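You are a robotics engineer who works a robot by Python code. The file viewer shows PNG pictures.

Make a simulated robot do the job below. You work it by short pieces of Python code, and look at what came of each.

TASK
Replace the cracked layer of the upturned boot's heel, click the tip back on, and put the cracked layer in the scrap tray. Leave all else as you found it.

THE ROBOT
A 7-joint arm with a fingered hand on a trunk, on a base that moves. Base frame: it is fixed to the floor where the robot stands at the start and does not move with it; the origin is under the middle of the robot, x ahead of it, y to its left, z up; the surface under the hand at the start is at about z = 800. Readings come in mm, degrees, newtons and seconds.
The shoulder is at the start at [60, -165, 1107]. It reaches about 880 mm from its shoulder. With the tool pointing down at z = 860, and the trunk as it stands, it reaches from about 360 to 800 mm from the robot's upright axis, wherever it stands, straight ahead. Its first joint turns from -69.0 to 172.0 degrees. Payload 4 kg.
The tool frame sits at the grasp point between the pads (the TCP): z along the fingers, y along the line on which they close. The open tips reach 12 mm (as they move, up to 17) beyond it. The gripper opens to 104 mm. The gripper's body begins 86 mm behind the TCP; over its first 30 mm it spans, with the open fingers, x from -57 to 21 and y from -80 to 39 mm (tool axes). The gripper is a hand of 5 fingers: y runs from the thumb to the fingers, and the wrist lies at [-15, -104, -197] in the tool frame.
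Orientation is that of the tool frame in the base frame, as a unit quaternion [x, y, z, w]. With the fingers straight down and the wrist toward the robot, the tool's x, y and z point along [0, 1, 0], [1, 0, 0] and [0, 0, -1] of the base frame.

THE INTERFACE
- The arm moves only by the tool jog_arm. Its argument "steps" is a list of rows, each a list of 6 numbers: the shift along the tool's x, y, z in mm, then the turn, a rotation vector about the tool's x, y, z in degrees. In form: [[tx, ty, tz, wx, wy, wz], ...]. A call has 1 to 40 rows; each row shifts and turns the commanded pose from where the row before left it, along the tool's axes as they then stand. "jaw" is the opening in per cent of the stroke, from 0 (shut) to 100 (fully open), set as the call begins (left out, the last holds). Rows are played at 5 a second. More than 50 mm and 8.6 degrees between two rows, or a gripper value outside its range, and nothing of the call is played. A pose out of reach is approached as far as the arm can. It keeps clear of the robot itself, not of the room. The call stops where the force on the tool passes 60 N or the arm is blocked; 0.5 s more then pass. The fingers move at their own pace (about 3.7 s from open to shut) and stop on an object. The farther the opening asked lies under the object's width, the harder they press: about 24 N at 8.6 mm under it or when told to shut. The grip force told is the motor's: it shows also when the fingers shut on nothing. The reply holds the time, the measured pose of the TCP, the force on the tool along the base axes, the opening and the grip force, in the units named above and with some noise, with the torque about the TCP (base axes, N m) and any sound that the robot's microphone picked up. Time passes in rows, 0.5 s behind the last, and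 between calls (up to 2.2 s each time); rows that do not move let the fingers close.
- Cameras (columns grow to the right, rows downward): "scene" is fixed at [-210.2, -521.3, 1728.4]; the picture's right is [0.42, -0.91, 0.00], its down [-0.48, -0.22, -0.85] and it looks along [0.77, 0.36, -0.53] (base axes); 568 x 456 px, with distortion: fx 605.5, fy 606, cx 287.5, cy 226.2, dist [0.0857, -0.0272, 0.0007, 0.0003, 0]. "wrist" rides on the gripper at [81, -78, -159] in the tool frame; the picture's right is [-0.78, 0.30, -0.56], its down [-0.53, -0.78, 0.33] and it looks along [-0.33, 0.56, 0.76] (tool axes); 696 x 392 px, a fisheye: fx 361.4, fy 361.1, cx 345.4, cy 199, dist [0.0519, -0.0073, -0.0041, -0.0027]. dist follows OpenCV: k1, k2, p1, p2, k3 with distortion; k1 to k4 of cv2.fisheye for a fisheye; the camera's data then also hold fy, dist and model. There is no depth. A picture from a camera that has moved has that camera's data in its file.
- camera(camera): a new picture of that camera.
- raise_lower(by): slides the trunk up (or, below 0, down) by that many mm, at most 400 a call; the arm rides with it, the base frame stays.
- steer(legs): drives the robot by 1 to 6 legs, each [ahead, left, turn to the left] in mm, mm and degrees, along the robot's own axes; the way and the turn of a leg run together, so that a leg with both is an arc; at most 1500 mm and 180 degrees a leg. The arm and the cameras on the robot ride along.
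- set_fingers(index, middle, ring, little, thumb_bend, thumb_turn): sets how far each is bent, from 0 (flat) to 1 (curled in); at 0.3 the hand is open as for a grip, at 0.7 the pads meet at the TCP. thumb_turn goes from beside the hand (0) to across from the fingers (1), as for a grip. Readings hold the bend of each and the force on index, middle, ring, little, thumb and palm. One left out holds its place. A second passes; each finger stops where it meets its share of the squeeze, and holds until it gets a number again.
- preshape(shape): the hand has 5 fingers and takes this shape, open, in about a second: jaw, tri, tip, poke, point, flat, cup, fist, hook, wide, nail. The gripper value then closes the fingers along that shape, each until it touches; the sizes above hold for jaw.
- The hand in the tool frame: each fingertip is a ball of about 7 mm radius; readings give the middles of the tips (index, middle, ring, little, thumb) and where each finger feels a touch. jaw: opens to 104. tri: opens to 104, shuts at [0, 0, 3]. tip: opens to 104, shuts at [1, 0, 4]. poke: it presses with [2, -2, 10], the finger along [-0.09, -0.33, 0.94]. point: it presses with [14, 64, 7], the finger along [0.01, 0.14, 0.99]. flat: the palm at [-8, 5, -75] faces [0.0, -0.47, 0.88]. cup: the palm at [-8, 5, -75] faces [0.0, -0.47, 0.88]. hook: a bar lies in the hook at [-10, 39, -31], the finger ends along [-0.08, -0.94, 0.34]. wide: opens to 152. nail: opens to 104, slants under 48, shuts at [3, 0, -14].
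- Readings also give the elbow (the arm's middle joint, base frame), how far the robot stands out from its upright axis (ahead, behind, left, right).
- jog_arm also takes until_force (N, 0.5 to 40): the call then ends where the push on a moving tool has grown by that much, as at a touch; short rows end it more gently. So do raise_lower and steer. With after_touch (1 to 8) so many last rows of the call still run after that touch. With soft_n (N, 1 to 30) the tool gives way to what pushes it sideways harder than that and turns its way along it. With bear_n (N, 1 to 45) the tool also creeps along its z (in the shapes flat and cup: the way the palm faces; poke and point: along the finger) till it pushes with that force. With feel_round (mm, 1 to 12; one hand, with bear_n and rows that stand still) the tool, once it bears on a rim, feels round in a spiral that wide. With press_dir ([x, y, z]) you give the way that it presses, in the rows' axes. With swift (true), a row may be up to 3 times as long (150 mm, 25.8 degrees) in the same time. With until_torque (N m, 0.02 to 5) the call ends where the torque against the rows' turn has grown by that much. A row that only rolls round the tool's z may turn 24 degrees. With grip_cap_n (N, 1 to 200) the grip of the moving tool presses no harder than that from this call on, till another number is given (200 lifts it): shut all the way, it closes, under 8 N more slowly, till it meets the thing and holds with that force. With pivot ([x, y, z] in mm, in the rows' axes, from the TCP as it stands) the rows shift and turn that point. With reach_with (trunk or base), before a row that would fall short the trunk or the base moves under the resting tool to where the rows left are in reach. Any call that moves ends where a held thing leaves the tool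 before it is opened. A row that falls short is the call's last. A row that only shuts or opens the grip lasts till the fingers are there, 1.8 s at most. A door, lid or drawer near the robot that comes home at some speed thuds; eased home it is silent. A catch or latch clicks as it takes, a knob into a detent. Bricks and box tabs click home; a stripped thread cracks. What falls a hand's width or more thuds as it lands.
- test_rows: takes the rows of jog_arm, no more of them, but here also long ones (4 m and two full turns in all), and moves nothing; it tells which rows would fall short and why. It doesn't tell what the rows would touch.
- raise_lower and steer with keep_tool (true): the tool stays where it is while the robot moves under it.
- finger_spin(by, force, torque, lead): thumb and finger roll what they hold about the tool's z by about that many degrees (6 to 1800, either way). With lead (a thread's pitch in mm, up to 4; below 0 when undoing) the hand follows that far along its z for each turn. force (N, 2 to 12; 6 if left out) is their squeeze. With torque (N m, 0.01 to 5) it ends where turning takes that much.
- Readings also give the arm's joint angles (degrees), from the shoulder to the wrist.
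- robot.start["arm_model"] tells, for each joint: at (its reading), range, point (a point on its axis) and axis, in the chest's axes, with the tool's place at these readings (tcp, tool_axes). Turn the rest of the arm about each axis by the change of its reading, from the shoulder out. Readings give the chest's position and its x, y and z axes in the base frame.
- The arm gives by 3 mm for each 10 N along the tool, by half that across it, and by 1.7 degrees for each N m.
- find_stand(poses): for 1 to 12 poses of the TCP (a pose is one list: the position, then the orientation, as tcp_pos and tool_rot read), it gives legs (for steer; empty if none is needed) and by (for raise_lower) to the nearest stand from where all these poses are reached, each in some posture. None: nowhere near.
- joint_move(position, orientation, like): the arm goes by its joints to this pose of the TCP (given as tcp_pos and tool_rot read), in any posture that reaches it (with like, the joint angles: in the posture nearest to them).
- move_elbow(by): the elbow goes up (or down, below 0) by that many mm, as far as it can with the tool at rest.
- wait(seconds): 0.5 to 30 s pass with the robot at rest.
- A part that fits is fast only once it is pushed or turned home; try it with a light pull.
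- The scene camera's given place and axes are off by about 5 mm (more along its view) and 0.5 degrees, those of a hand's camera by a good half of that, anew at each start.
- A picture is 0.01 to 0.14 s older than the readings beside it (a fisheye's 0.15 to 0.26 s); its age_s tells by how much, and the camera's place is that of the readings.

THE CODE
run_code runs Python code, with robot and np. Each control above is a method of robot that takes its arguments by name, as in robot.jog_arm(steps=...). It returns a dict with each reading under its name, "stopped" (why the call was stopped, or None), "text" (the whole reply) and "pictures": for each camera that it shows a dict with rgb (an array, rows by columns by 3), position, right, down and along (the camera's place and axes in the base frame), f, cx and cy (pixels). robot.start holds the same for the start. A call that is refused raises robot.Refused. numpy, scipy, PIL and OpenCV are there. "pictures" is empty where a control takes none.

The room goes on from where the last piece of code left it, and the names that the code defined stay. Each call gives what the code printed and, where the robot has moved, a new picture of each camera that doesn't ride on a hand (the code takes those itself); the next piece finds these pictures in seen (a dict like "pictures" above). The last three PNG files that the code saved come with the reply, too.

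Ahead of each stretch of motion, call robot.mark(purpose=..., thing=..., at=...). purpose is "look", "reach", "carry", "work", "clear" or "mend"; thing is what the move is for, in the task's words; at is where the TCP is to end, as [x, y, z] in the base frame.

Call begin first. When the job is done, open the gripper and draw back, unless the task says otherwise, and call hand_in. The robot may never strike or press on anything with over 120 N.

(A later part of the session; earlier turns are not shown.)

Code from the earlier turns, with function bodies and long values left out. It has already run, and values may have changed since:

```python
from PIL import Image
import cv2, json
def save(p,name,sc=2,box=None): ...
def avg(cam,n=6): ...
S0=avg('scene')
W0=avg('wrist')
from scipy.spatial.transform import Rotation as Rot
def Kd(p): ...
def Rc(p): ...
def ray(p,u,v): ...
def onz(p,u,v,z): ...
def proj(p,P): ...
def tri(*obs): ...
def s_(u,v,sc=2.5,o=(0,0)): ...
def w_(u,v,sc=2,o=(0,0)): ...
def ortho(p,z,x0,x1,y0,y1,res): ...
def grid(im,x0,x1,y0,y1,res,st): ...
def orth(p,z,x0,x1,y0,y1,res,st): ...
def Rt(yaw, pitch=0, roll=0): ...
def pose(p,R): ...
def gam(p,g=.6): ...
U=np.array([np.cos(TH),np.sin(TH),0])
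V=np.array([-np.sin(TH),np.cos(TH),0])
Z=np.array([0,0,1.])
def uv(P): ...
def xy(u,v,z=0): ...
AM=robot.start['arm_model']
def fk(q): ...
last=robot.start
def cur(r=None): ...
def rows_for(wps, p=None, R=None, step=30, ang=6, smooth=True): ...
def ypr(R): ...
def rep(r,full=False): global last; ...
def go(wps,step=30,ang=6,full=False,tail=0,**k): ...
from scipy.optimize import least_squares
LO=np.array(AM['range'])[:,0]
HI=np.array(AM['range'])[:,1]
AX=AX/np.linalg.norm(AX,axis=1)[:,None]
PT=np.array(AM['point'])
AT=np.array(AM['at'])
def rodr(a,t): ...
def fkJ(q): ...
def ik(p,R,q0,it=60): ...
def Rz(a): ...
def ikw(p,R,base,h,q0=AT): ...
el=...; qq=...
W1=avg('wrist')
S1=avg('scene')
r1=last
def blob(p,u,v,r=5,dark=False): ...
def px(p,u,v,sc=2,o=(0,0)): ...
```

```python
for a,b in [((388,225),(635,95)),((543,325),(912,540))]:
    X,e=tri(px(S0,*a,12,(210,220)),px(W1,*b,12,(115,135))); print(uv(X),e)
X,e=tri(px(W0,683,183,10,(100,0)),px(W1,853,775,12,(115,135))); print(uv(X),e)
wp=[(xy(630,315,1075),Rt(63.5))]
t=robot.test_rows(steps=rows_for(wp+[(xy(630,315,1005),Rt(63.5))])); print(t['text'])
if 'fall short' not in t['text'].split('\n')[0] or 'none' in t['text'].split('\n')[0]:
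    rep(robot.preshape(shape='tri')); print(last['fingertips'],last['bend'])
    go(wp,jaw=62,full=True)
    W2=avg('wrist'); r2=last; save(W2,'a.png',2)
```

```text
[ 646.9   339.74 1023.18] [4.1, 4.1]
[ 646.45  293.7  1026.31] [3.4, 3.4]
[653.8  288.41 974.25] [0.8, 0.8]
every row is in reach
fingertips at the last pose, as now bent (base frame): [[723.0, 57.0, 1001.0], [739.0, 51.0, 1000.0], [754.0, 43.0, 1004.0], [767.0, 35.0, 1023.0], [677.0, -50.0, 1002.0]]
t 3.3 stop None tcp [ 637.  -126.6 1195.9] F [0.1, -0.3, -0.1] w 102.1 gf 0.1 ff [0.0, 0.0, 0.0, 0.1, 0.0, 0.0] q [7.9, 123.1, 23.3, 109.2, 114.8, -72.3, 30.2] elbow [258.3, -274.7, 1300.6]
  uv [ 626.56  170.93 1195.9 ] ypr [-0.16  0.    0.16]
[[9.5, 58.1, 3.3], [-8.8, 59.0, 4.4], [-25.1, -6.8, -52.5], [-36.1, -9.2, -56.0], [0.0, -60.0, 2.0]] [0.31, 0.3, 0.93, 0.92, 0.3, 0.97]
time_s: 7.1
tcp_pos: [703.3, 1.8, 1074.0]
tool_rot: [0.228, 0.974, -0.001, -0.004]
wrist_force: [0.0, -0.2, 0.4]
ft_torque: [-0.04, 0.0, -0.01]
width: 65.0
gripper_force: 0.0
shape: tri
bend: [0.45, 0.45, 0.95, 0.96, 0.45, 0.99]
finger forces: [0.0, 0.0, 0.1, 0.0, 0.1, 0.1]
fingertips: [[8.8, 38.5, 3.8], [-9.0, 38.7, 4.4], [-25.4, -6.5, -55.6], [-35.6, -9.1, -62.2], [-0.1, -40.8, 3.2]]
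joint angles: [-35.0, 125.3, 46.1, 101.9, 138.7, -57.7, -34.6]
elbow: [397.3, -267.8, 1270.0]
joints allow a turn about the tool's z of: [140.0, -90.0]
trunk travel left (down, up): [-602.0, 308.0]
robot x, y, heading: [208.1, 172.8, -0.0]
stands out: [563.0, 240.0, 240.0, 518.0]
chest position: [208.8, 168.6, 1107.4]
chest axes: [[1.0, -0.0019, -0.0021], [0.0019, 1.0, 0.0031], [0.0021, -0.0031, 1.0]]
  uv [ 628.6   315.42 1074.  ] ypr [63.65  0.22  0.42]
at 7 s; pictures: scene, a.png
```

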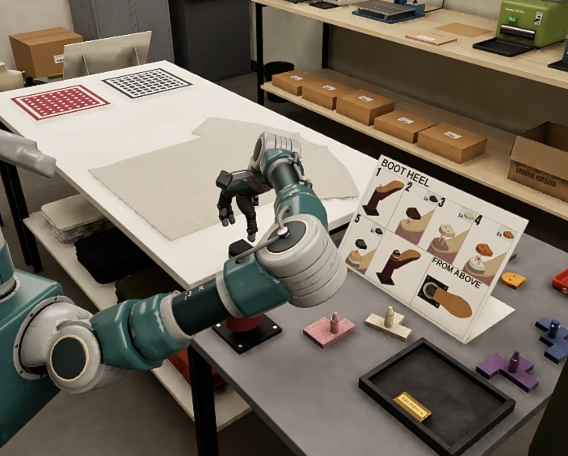

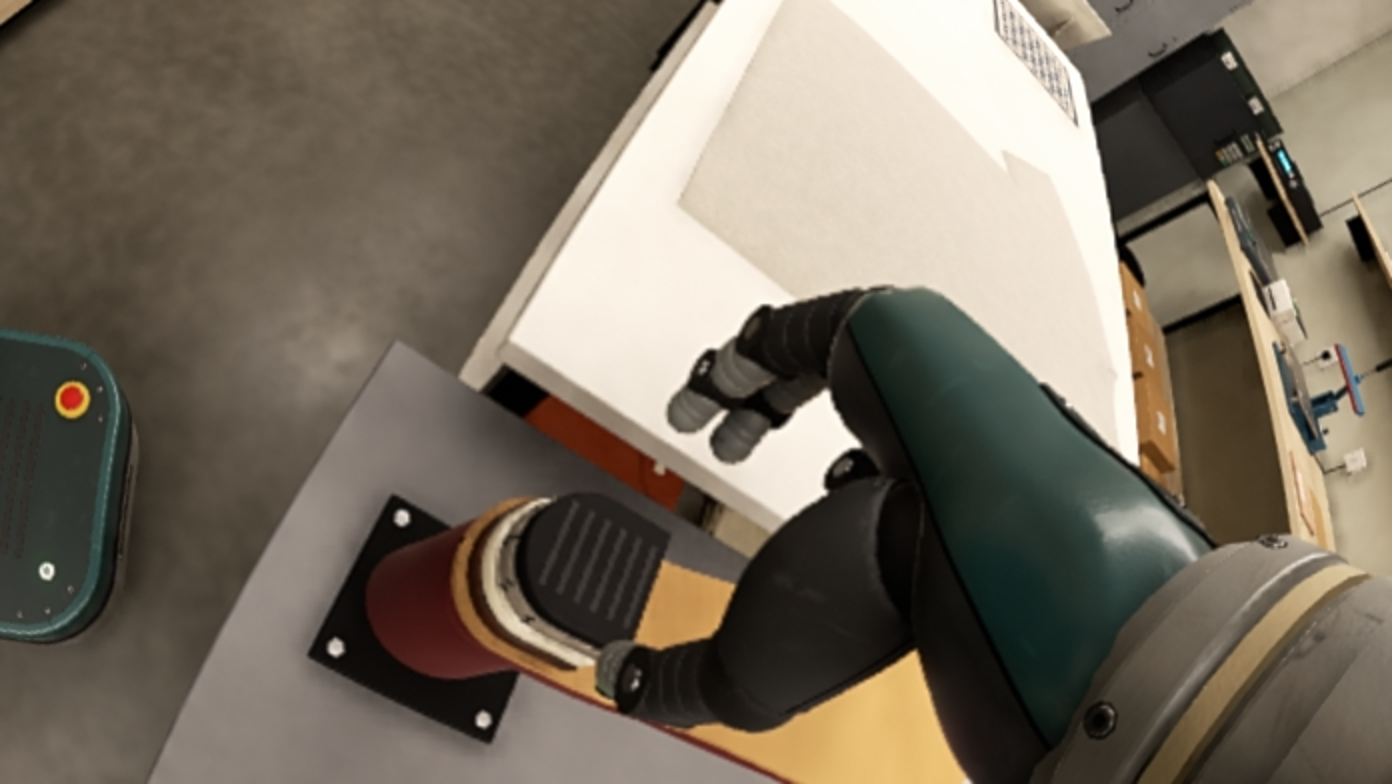

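```python
save(gam(W2,.7),'a.png',10,(215,235,345,365))
save(gam(W2,.7),'b.png',14,(325,170,400,240))
for W,r in((W0,robot.start),(W1,r1),(W2,r2)):
    p,R=cur(r); print(R.T@(W['position']-p), Rot.from_matrix(R.T@Rc(W)).as_rotvec(degrees=True))
for a,b,c in [((202,139),(210,439),(402,517)),((241,216),(272,539),(336,647)),((339,178),(377,470),(483,719))]:
    X,e=tri(blob(*px(W0,*a),4),blob(*px(W1,*b),5),blob(*px(W2,*c),7)); print(uv(X),e)
def orthuv(p,z,u0,u1,v0,v1,res,st,g=1):
    xs=np.arange(u1,u0,-res); ys=np.arange(v1,v0,-res)
    X,Y=np.meshgrid(xs,ys,indexing='ij'); P=X.reshape(-1,1)*U+Y.reshape(-1,1)*V+z*Z
    q=proj(p,P).reshape(len(xs),len(ys),2).astype(np.float32)
    im=cv2.remap(gam(p,g).astype(np.float32),q[...,0],q[...,1],cv2.INTER_CUBIC).clip(0,255).astype(np.uint8)
    return grid(im,u0,u1,v0,v1,res,st) if st else im
save(np.hstack([orthuv(W,1020,590,670,275,355,.125,10,.6) for W in (W1,W2)]),'c.png',1)
```

```text
[  80.85  -77.7  -159.97] [-38.81  38.4  143.59]
[  83.12  -78.28 -157.14] [-38.78  38.45 143.48]
[  81.03  -78.21 -159.72] [-38.56  38.44 143.52]
[586.38 355.55 809.66] [1.4, 1.6, 1.5]
[587.28 270.42 806.96] [1.4, 1.6, 1.4]
[682.7  271.07 807.72] [1.6, 1.5, 1.5]
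at 7 s; pictures: a.png, b.png, c.png
```

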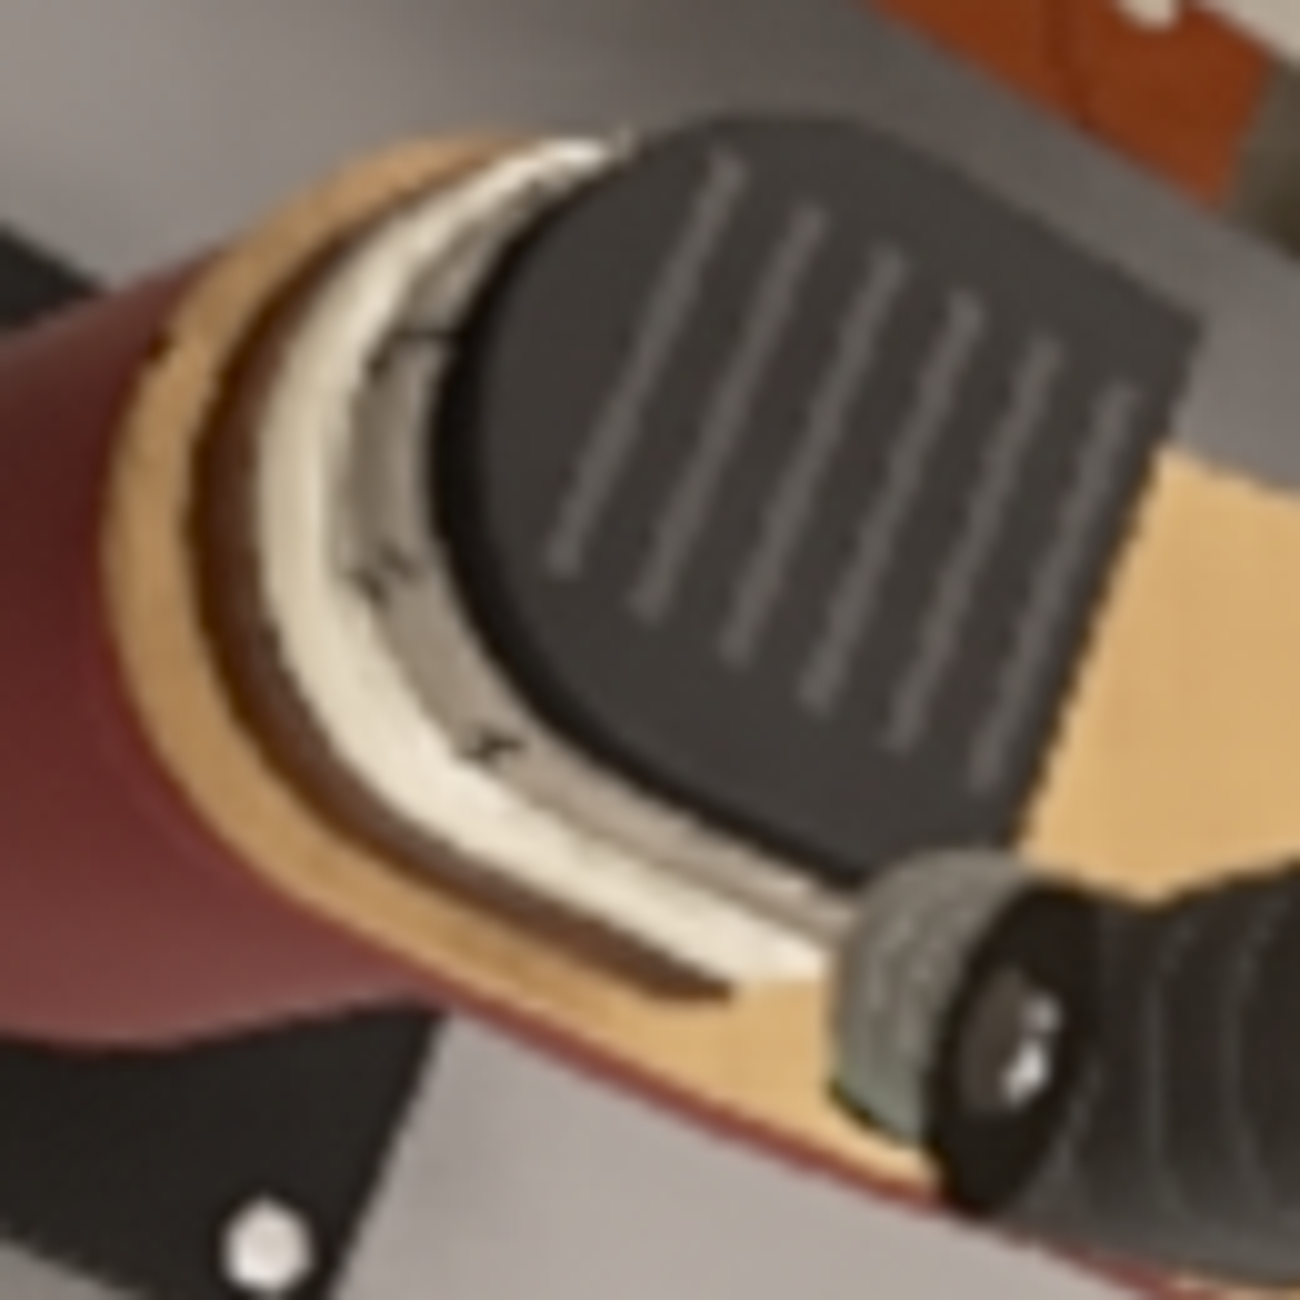

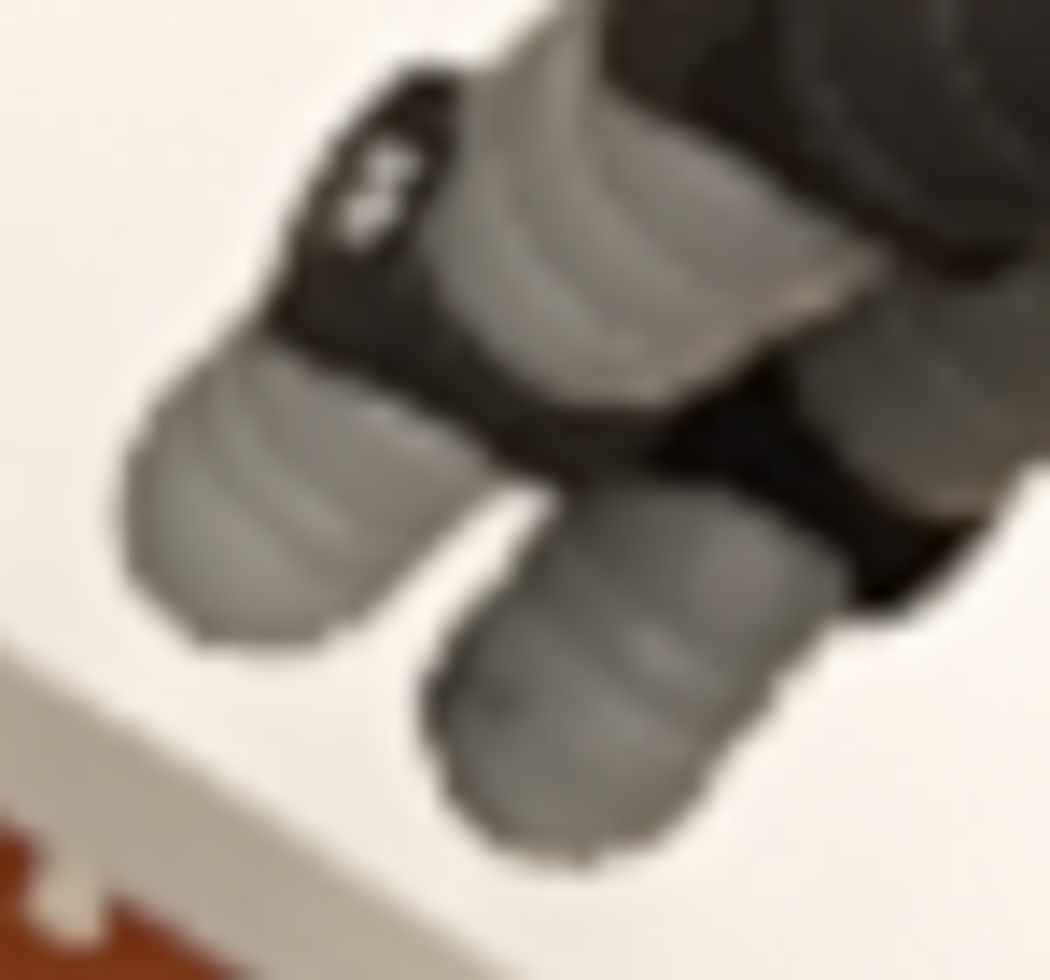

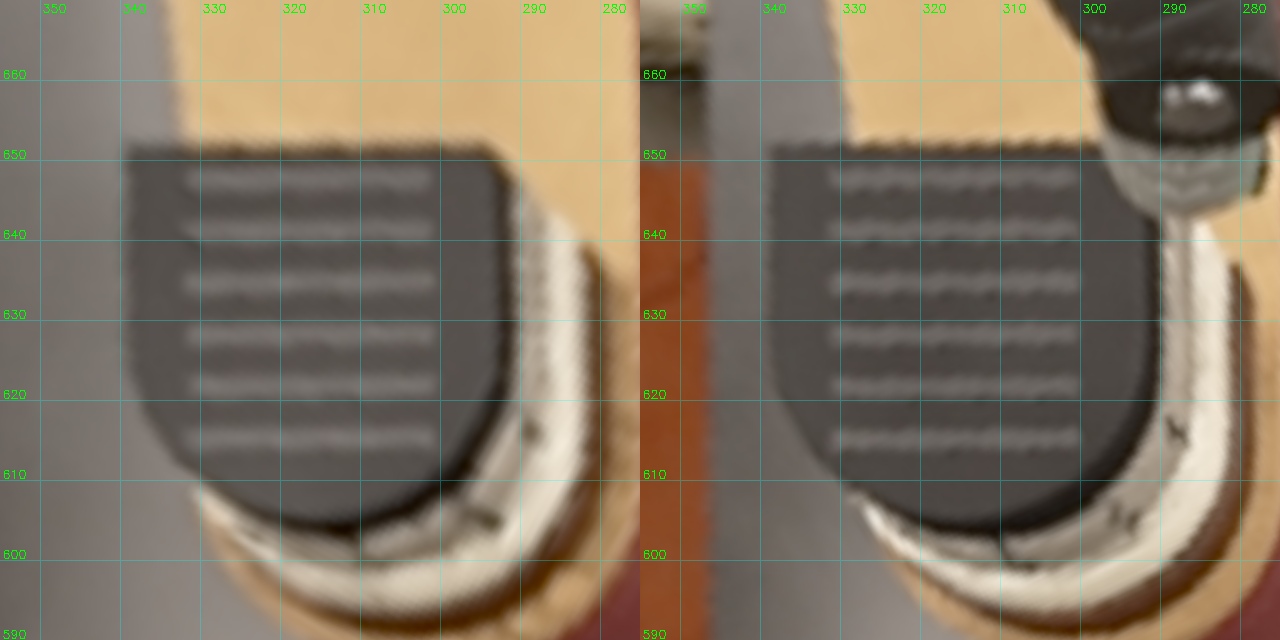

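```python
from scipy.ndimage import map_coordinates, gaussian_filter
HE_t=np.array([81,-78,-159.]); HE_R=Rot.from_matrix([cur(r)[1].T@Rc(W) for W,r in((W0,robot.start),(W1,r1),(W2,r2))]).mean().as_matrix()
def mkcam(tpl,t,R):
    c=dict(tpl); c['position']=np.array(t); c['right'],c['down'],c['along']=R[:,0],R[:,1],R[:,2]; return c
def edge1d(p,a,b,n=41):
    # subpixel strongest colour edge between pixel a and b
    ts=np.linspace(0,1,n); q=np.outer(1-ts,a)+np.outer(ts,b); im=np.asarray(p['rgb'])
    pr=np.array([map_coordinates(im[...,c],[q[:,1],q[:,0]],order=1) for c in range(3)]).T
    g=np.linalg.norm(np.gradient(gaussian_filter(pr,(2,0),mode='nearest'),axis=0),axis=1); i=g.argmax()
    lo=i;hi=i
    while lo>0 and g[lo-1]>.5*g[i] and g[lo-1]<=g[lo]*1.05: lo-=1
    while hi<n-1 and g[hi+1]>.5*g[i] and g[hi+1]<=g[hi]*1.05: hi+=1
    w=g[lo:hi+1]-.5*g[i]; t=(w*ts[lo:hi+1]).sum()/w.sum()
    return np.array(a)*(1-t)+np.array(b)*t, g[i]*(n-1)/np.linalg.norm(np.array(b)-a)
def circ(p,c,r,a0,a1):
    c=np.array(c,float)
    for _ in range(2):
        E=np.array([edge1d(p,c+(r-3)*np.array([np.cos(a),np.sin(a)]),c+(r+3)*np.array([np.cos(a),np.sin(a)]))[0] for a in np.radians(np.linspace(a0,a1,25))])
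        s=least_squares(lambda x:np.linalg.norm(E-x[:2],axis=1)-x[2],[*c,r],loss='soft_l1',f_scale=.3); c=s.x[:2];r=s.x[2]
    return c,r
Ct=mkcam(W2,HE_t,HE_R); ft=np.array(r2['fingertips'])
print(proj(Ct,ft[[0,1,4]]), 7*361/np.linalg.norm(ft[[0,1,4]]-HE_t,axis=1))
ci=circ(W2,(344,205.5),11.2,45,215); cm=circ(W2,(365.4,220.7),11,40,210); print(ci,cm)
ft0=np.array(r1['fingertips']); print(proj(Ct,ft0[[0,1,4]]))
def overlay(p,box,sc,curves,name,g=.7):
    im=np.array(Image.fromarray(gam(p,g).astype(np.uint8)).crop(box).resize(((box[2]-box[0])*sc,(box[3]-box[1])*sc),Image.BICUBIC))
    cols=[(0,255,0),(255,0,255),(0,200,255),(255,255,0),(255,0,0)]
    for k,c in enumerate(curves):
        for q in np.atleast_2d(c):
            if np.all(np.isfinite(q)): cv2.circle(im,(int((q[0]-box[0]+.5)*sc),int((q[1]-box[1]+.5)*sc)),1 if len(np.atleast_2d(c))>5 else 3,cols[k%5],-1)
    Image.fromarray(im).save(name)
def ballring(C,c,r=7):
    d=c-C['position'];d/=np.linalg.norm(d);a=np.cross(d,[0,0,1.]);a/=np.linalg.norm(a);b=np.cross(d,a);t=np.linspace(0,2*np.pi,60)
    return proj(C,c+r*(np.outer(np.cos(t),a)+np.outer(np.sin(t),b)))
overlay(W2,(270,180,400,370),6,[ballring(Ct,ft[i]) for i in(0,1,4)],'a.png')
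S2=avg('scene'); p,R=cur(r2)
overlay(S2,(200,160,290,270),10,[ballring(S2,p+R@ft[i]) for i in(0,1,4)],'b.png',.5)
p,R=cur(r1)
overlay(S1,(270,150,340,210),14,[ballring(S1,p+R@ft0[i]) for i in range(5)],'c.png',.5)
```

```text
[[344.78 202.61]
 [367.03 218.25]
 [311.76 336.67]] [11.87 11.48 13.65]
(array([343.44, 205.82]), np.float64(10.625304814407334)) (array([365.37, 220.67]), np.float64(10.862801267306923))
[[358.67 180.87]
 [378.48 195.07]
 [299.6  372.88]]
at 7 s; pictures: a.png, b.png, c.png
```

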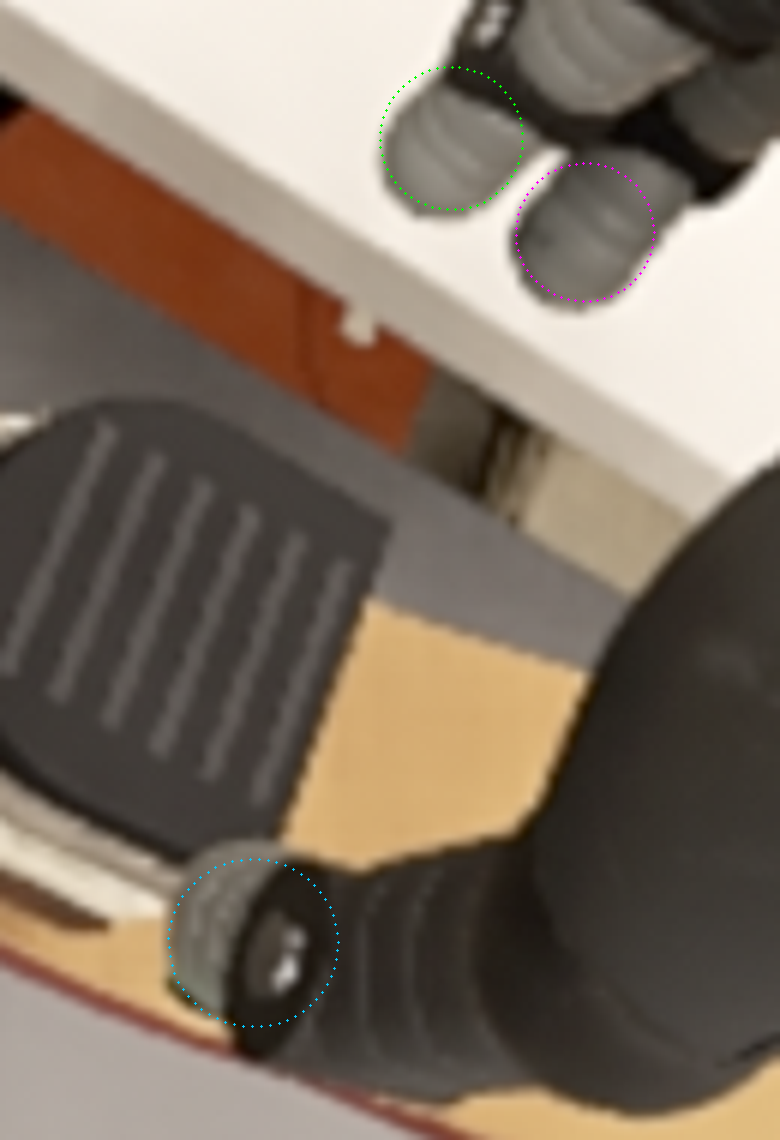

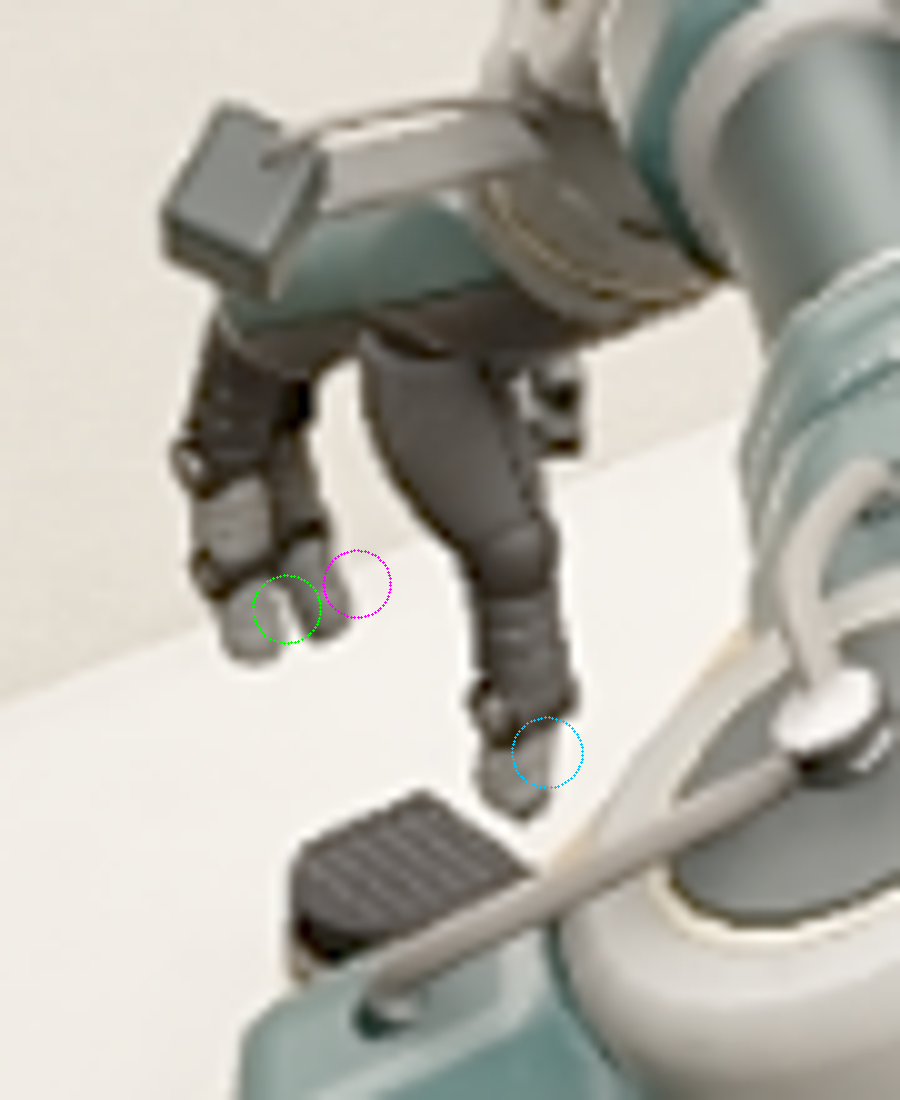

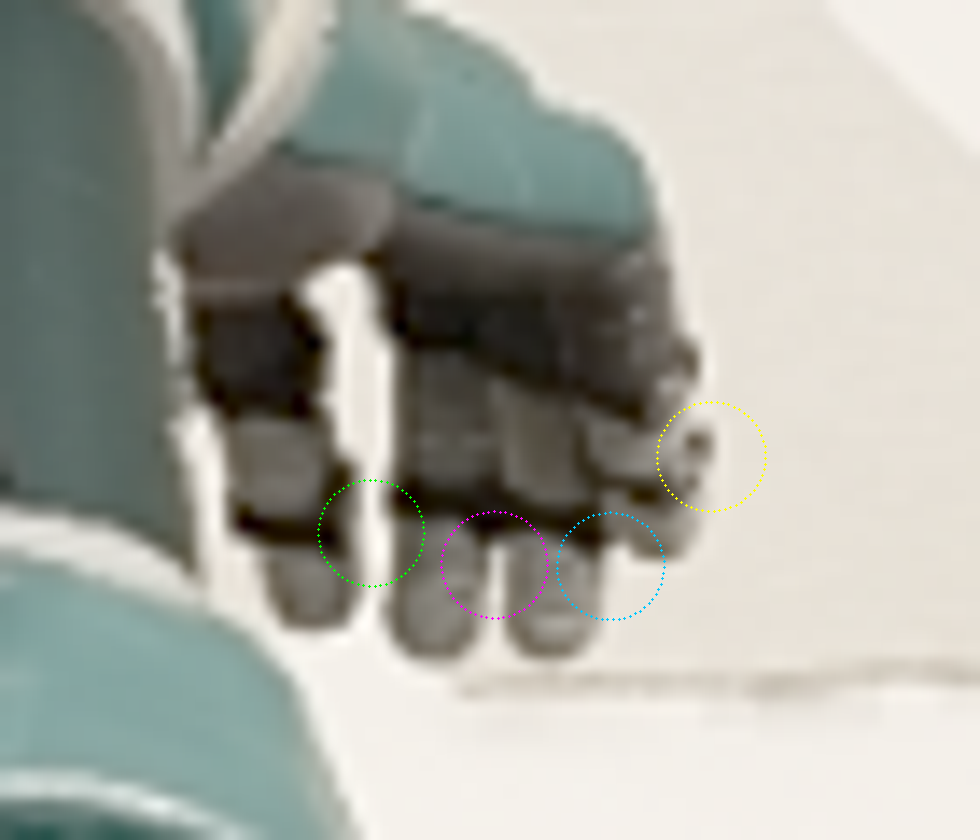

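```python
def toolpose(W,r):
    p,R=cur(r); R2=Rc(W)@HE_R.T; p2=W['position']-R2@HE_t
    return (p+p2)/2, Rot.from_matrix([R,R2]).mean().as_matrix()
VW={'W0':(W0,robot.start),'W1':(W1,r1),'W2':(W2,r2)}
def P_(*a,**k): return px(None,*a,**k)[1:]
OBS={}
for n,s,a,b,c in [('s1',(547,813),(202,139),(210,439),(402,517)),('s2',(601,865),(241,216),(272,539),(336,647)),('s3',(688,818),(339,178),(377,470),(483,719))]:
    OBS[n]=[('S',blob(*px(S0,*s,2.5),3)[1:],.2),('W0',blob(*px(W0,*a),4)[1:],.25),('W1',blob(*px(W1,*b),5)[1:],.25),('W2',blob(*px(W2,*c),7)[1:],.25)]
c0=dict(sc=12,o=(210,220));c1=dict(sc=12,o=(115,135));c2=dict(sc=10,o=(215,235))
OBS['tipL']=[('S',P_(388,223,**c0),.3),('W1',P_(637,93,**c1),.4),('W2',P_(1205,316,**c2),.4)]
OBS['tipR']=[('S',P_(545,328,**c0),.5),('W1',P_(914,537,**c1),.5)]
for n,a,b in [('a1',(292,352),(730,148)),('a2',(487,680),(556,577)),('f1',(640,190),(1127,380)),('f2',(824,492),(978,792)),('c1',(433,287),(890,248)),('c2',(625,603),(732,665))]:
    OBS[n]=[('W1',P_(*a,**c1),.5),('W2',P_(*b,**c2),.5)]
OBS['brownR']=[('S',P_(565,574,**c0),.4),('W0',P_(683,183,10,(100,0)),.5),('W1',P_(853,775,**c1),.7),('W2',P_(660,1003,**c2),1)]
OBS['corner']=[('S',P_(431,793,2.5),.6),('W0',P_(104,85),.7),('W1',P_(81,364),.7),('W2',P_(397,340),.7)]
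OBS['wcorner']=[('S',P_(473,712,2.5),.8),('W1',P_(136,283),.8),('W2',P_(508,340),.8)]
OBS['shirt']=[('S',P_(426,602,2.5),.8),('W1',P_(121,69),.8),('W2',P_(679,204),.8)]
OBS['cardTL']=[('S',P_(762,310),.6),('W1',P_(803,32),.7)]
OBS['cardTR']=[('S',P_(1322,551,2.5),.6),('W0',P_(952,165),.7)]
OBS['cardBR']=[('S',P_(1164,858,2.5),.8),('W0',P_(721,319),.8)]
FT=[('S','W2',ft[0],P_(253,630,10,(200,160)),.4),('S','W2',ft[1],P_(322,610,10,(200,160)),.4),('S','W2',ft[4],P_(517,782,10,(200,160)),.5),
    ('S','W1',ft0[0],P_(312,580,14,(270,150)),.4),('S','W1',ft0[1],P_(435,610,14,(270,150)),.4),('S','W1',ft0[2],P_(552,610,14,(270,150)),.4),
    ('W2','W2',ft[0],ci[0],.8),('W2','W2',ft[1],cm[0],.8)]
def rv(x): return Rot.from_rotvec(x,degrees=True).as_matrix()
def BA():
    names=list(OBS); vs=list(VW); tp={k:toolpose(*VW[k]) for k in vs}
    def cams(x):
        C={'S':mkcam(S0,S0['position']+x[6:9],rv(x[9:12])@Rc(S0))};T={}
        for i,k in enumerate(vs):
            d=x[13+6*i:19+6*i];p=tp[k][0]+d[:3];R=rv(d[3:])@tp[k][1];T[k]=(p,R)
            C[k]=mkcam(VW[k][0],p+R@(HE_t+x[:3]),R@rv(x[3:6])@HE_R)
        return C,T
    n0=13+6*len(vs); C,_=cams(np.zeros(n0))
    X0=np.concatenate([tri(*[(C[k],*q) for k,q,s in OBS[n]])[0] for n in names])
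    sig=np.r_[[2]*3,[.25]*3,[5]*3,[.4]*3,1,np.tile([.7]*3+[.12]*3,len(vs))]
    def res(x):
        C,T=cams(x);r=[x[:n0]/sig];X=x[n0:].reshape(-1,3)
        for n,P in zip(names,X):
            for k,q,s in OBS[n]: r.append((proj(C[k],P)[0]-q)/s)
        for k,t,f,q,s in FT: r.append((proj(C[k],T[t][0]+T[t][1]@(f+[0,0,x[12]]))[0]-q)/s)
        return np.concatenate(r)
    s=least_squares(res,np.r_[np.zeros(n0),X0],loss='soft_l1',f_scale=2,x_scale='jac')
    sd=np.sqrt(np.diag(np.linalg.inv(s.jac.T@s.jac)))
    print('rms',np.sqrt(np.mean(s.fun**2)),'he',s.x[:6],sd[:6],'\nscene',s.x[6:12],'tipext',s.x[12]);print(s.x[13:n0].reshape(-1,6))
    for i,n in enumerate(names): print(n,uv(s.x[n0+3*i:n0+3*i+3]),sd[n0+3*i:n0+3*i+3])
    return s.x,*cams(s.x),dict(zip(names,s.x[n0:].reshape(-1,3)))
xb,CB,TB,XB=BA()
print(uv(TB['W2'][0]),uv(cur(r2)[0]))
```

```text
rms 0.39623130503153275 he [ 1.06 -0.41 -2.29 -0.05 -0.17 -0.22] [0.84 0.64 1.26 0.12 0.14 0.17] 
scene [ 1.75 -1.65  0.15 -0.02 -0.23 -0.18] tipext 0.5157391321215551
[[ 0.08  0.15  0.1   0.01 -0.01  0.  ]
 [-0.65  0.05 -0.24 -0.07  0.05  0.05]
 [ 0.51 -0.16  0.14  0.06 -0.01 -0.01]]
s1 [585.77 355.53 811.37] [1.2  1.   2.25]
s2 [586.88 270.19 809.81] [1.13 0.9  2.09]
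s3 [682.41 271.19 810.23] [1.33 0.93 2.17]
tipL [ 648.46  336.16 1029.52] [1.21 0.76 1.86]
tipR [ 649.14  291.61 1030.01] [1.35 0.78 2.22]
a1 [ 611.47  327.49 1032.41] [3.81 2.07 8.4 ]
a2 [ 606.77  291.94 1050.4 ] [ 7.07  2.2  17.85]
f1 [ 642.59  326.97 1033.94] [3.87 1.34 6.74]
f2 [ 643.02  297.38 1033.7 ] [4.33 0.82 8.32]
c1 [ 624.38  327.57 1031.67] [3.99 1.78 7.96]
c2 [ 620.63  294.06 1044.25] [ 5.41  1.31 12.12]
brownR [650.46 287.04 979.82] [1.28 0.82 1.93]
corner [525.88 458.24 799.82] [1.61 1.83 3.39]
wcorner [583.68 468.95 859.41] [2.2  2.35 4.44]
shirt [638.26 653.6  865.3 ] [4.74 5.01 6.16]
cardTL [1136.27  402.12 1055.92] [7.04 1.9  3.8 ]
cardTR [1138.33  -20.53 1057.22] [6.06 2.33 3.63]
cardBR [991.74 -20.13 794.73] [6.02 2.24 5.98]
[ 628.95  315.41 1074.41] [ 628.6   315.42 1074.  ]
at 7 s; pictures: none, as the robot has not moved
```

```python
def Dshape(r,L,ds=1.5,rb=None):
    # local: +x toward the flat (toe) side; returns points, outward normals
    rb=rb or r
    a=np.linspace(np.pi/2,3*np.pi/2,36); P=[np.c_[rb*np.cos(a),r*np.sin(a)]];N=[np.c_[np.cos(a),np.sin(a)]]
    t=np.linspace(.06,.92,10); P+=[np.c_[t*L,-r+0*t],np.c_[t*L,r+0*t]];N+=[np.tile([0,-1],(10,1)),np.tile([0,1],(10,1))]
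    t=np.linspace(-.9,.9,18); P+=[np.c_[L+0*t,t*r]];N+=[np.tile([1,0],(18,1))]
    P=np.vstack(P);N=np.vstack(N); return np.c_[P,np.zeros(len(P))],np.c_[N,np.zeros(len(N))]
def heelcurve(x,k):
    # x: uc,vc,yaw,ztop, then per layer (tip,3,2,1): r,L,zbottom,rb
    Rm=Rz(-26.5+x[2]); j=max(k-1,0); r,L,zb,rb=x[4+4*j:8+4*j]; P,N=Dshape(r,L,rb=rb)
    return P@Rm.T+xy(x[0],x[1],x[3] if k==0 else zb),N@Rm.T
def inpoly(q,poly): return np.array([cv2.pointPolygonTest(np.array(poly,np.float32),(float(a),float(b)),False)>=0 for a,b in q])
def measure(C,P,N,sel,rng=2,minc=6):
    q=proj(C,P); T=np.cross(N,np.cross(P[10]-P[0],P[30]-P[0])); T/=np.linalg.norm(T,axis=1)[:,None]
    t=proj(C,P+.3*T)-q; n=np.c_[t[:,1],-t[:,0]];n/=np.linalg.norm(n,axis=1)[:,None]; out=[]
    H,Wd=C['rgb'].shape[:2]
    for i in np.where(sel&(q[:,0]>4)&(q[:,1]>4)&(q[:,0]<Wd-5)&(q[:,1]<H-5))[0]:
        e,g=edge1d(C,q[i]-rng*n[i],q[i]+rng*n[i],25)
        if g>minc: out.append((i,*e,*n[i]))
    return np.array(out).reshape(-1,5)
def fitheel(CAMS,x,masks={},ks=range(5),sig=None,it=4,x0=None):
    x=np.array(x,float); x0=x.copy() if x0 is None else x0
    sig=np.r_[1,5,3,5,[2,2,3,2]*4] if sig is None else sig
    for _ in range(it):
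        M=[]
        for nm,C in CAMS.items():
            for k in ks:
                P,N=heelcurve(x,k); d=C['position']-P; d[:,2]=0; f=(d*N).sum(1)/np.linalg.norm(d,axis=1)
                sel=(f<-.1) if k==0 else (f>.35)
                if k==0 and nm!='S': sel=abs(f)>.1
                if nm in masks:
                    for m in masks[nm]: sel&=~inpoly(proj(C,P),m)
                m=measure(C,P,N,sel,1.8 if nm!='W1' else 1.4,3)
                if len(m): M.append((C,k,m))
        def res(x):
            return np.concatenate([((proj(C,heelcurve(x,k)[0][m[:,0].astype(int)])-m[:,1:3])*m[:,3:]).sum(1)/.3 for C,k,m in M]+[(x-x0)/sig])
        s=least_squares(res,x,loss='cauchy',f_scale=1.5);x=s.x
    print('med res px',np.median(abs(s.fun))*.3); return x
xh=np.r_[625.5,313.8,.5,1029.5, 22.5,23,1019,22.5, 24,24,1006,24, 25.5,24.5,993,25.5, 27,25,980,27]
mk={'W2':[[(297,322),(310,317),(350,317),(350,365),(296,365)]]}
xh=fitheel({k:CB[k] for k in('S','W0','W1','W2')},xh,mk); print(xh[:4]);print(xh[4:].reshape(4,4))
overlay(CB['W2'],(215,235,345,365),8,[proj(CB['W2'],heelcurve(xh,k)[0]) for k in range(5)],'a.png')
overlay(CB['S'],(220,232,265,282),20,[proj(CB['S'],heelcurve(xh,k)[0]) for k in range(5)],'b.png')
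overlay(CB['W1'],(115,135,205,230),10,[proj(CB['W1'],heelcurve(xh,k)[0]) for k in range(5)],'c.png')
```

```text
med res px 0.1655750427429808
[ 626.02  313.46    0.54 1028.61]
[[  22.83   23.21 1018.92   22.98]
 [  23.66   24.01 1005.16   23.89]
 [  25.78   24.5   993.82   26.09]
 [  27.37   25.01  981.66   27.81]]
at 7 s; pictures: a.png, b.png, c.png
```

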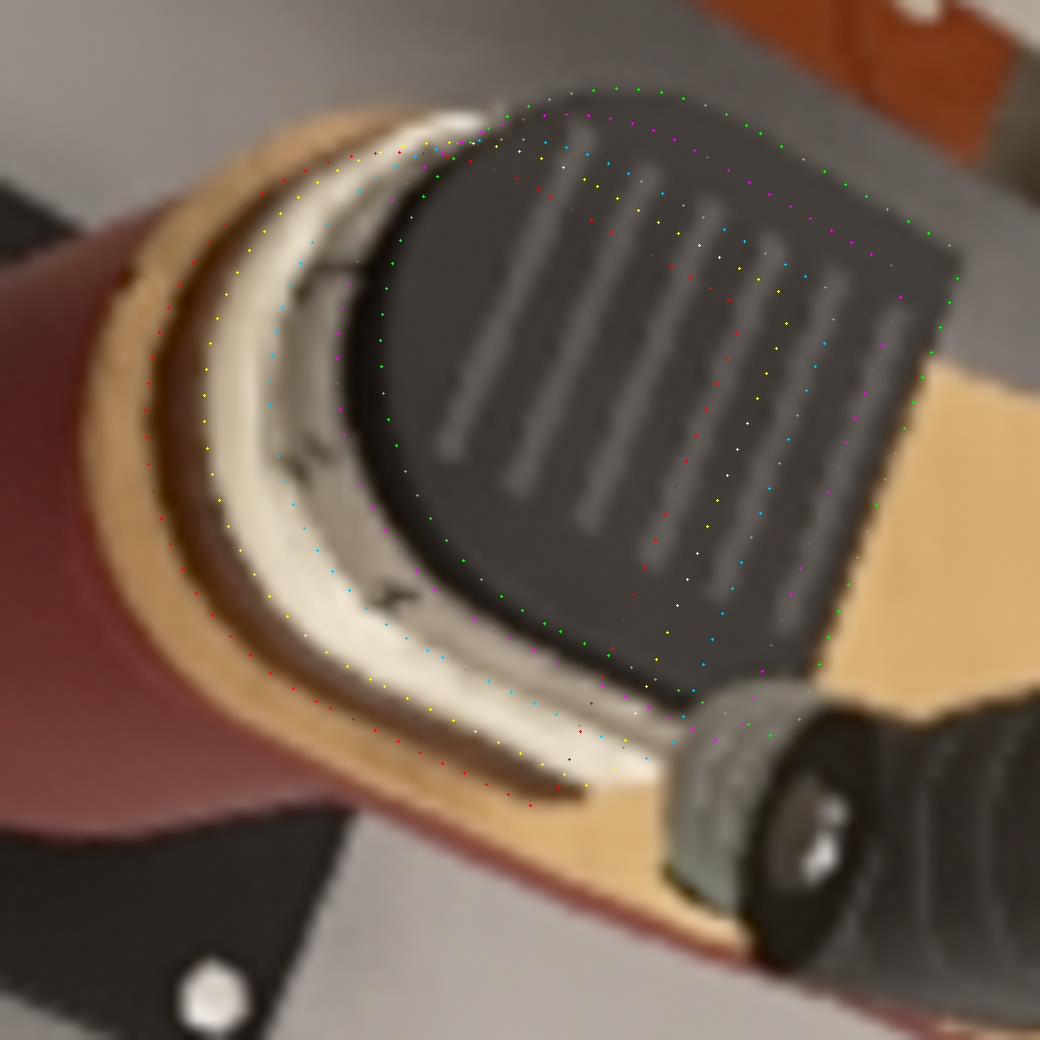

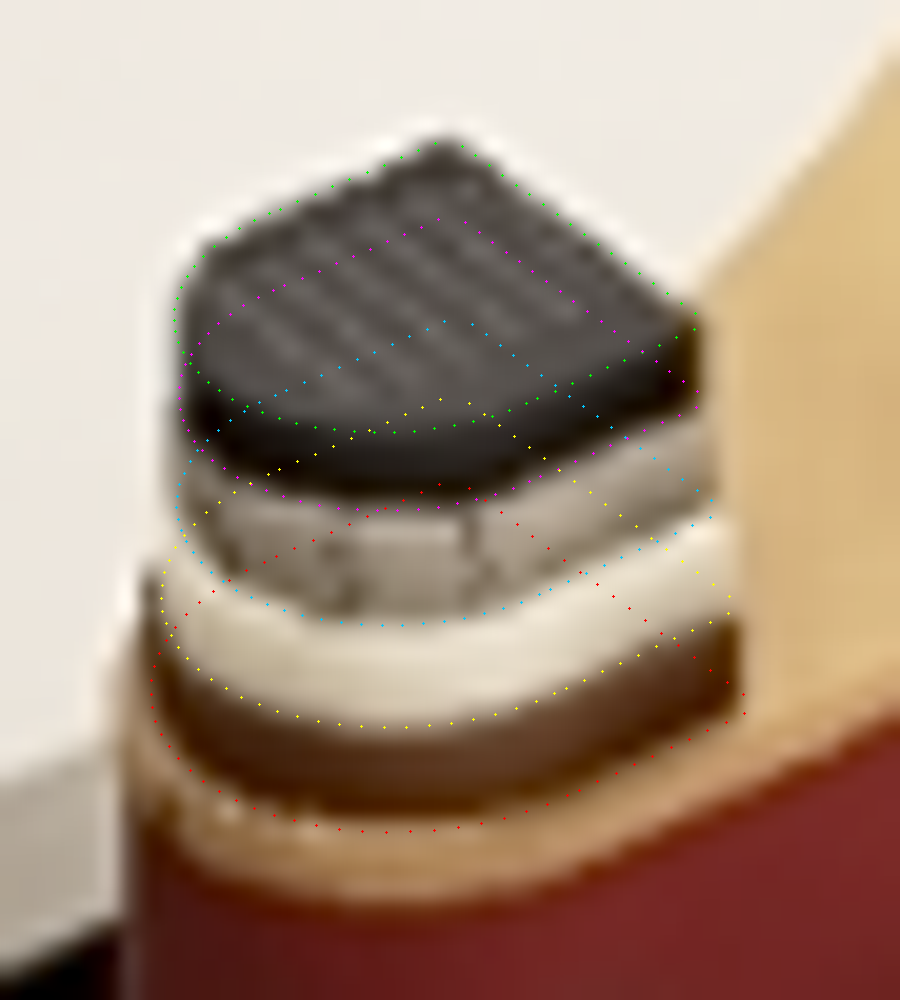

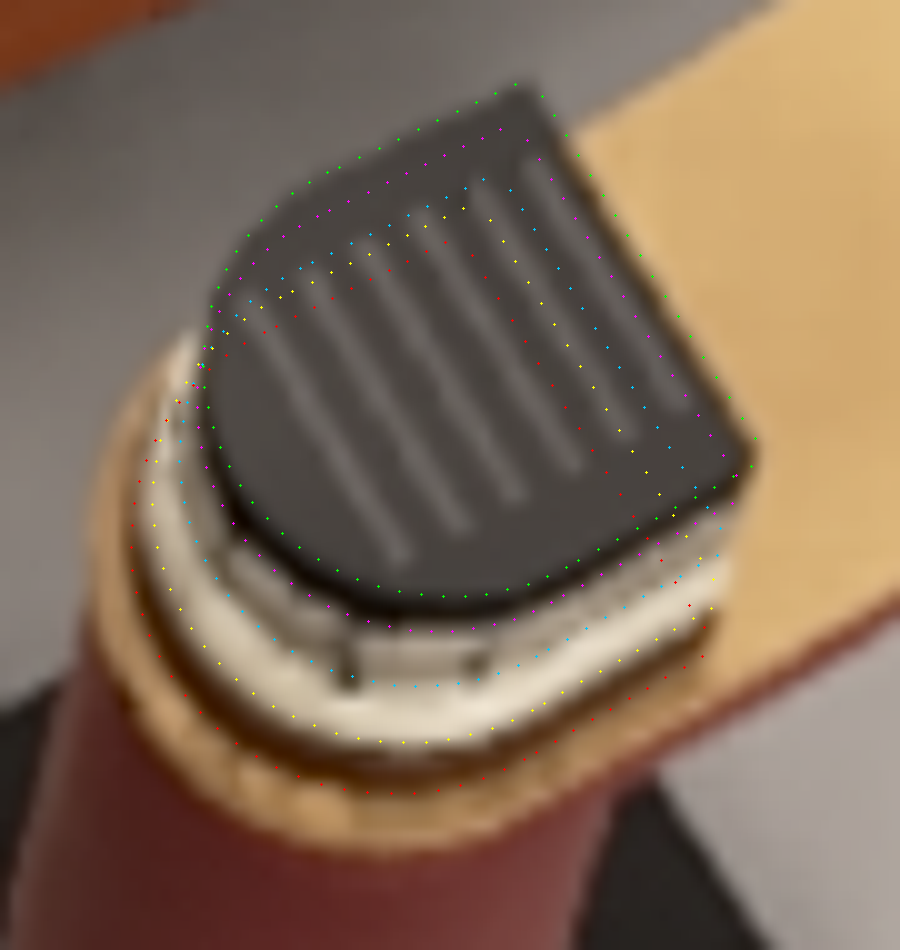

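```python
HEt=HE_t+xb[:3]; HER=rv(xb[3:6])@HE_R
def wcam(W,r):
    p,R=toolpose(W,r); return mkcam(W,p+R@HEt,R@HER)
def tcam(W): return mkcam(W,HEt,HER)
def scam(S): return mkcam(S,CB['S']['position'],Rc(CB['S']))
g=xy(632,313.6,1028); robot.mark(purpose='reach',thing='heel tip',at=[float(a) for a in g])
go([(g,Rt(64))],step=12,jaw=54,tail=1); print(last['fingertips'])
W3=avg('wrist'); r3=last; S3=avg('scene')
C=wcam(W3,r3); p,R=cur(); ft=np.array(last['fingertips']); print(uv(toolpose(W3,r3)[0]))
overlay(C,(250,180,400,350),7,[proj(C,heelcurve(xh,k)[0]) for k in range(5)],'a.png')
C=scam(S3); overlay(C,(210,215,275,282),14,[proj(C,heelcurve(xh,k)[0]) for k in range(2)]+[ballring(C,p+R@ft[i]) for i in(0,1,4)],'b.png')
```

```text
t 8.7 stop None tcp [ 705.7   -0.9 1026.7] F [-0.3, 0.8, -0.5] w 55.8 gf 0.1 ff [0.0, 0.1, 0.0, 0.1, 0.0, 0.0] q [-38.7, 123.6, 44.0, 104.9, 135.4, -52.0, -36.4] elbow [400.4, -271.0, 1251.0]
  extra {"joints allow a turn about the tool's z of": [150.0, -100.0]}
  uv [ 631.96  314.08 1026.7 ] ypr [64.12  0.09 -0.14]
[[8.6, 35.4, 3.9], [-9.1, 35.3, 3.9], [-25.4, -6.5, -55.6], [-37.6, -8.0, -62.4], [0.6, -35.9, 3.1]]
[ 632.42  314.29 1027.77]
at 9 s; pictures: scene, a.png, b.png
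```

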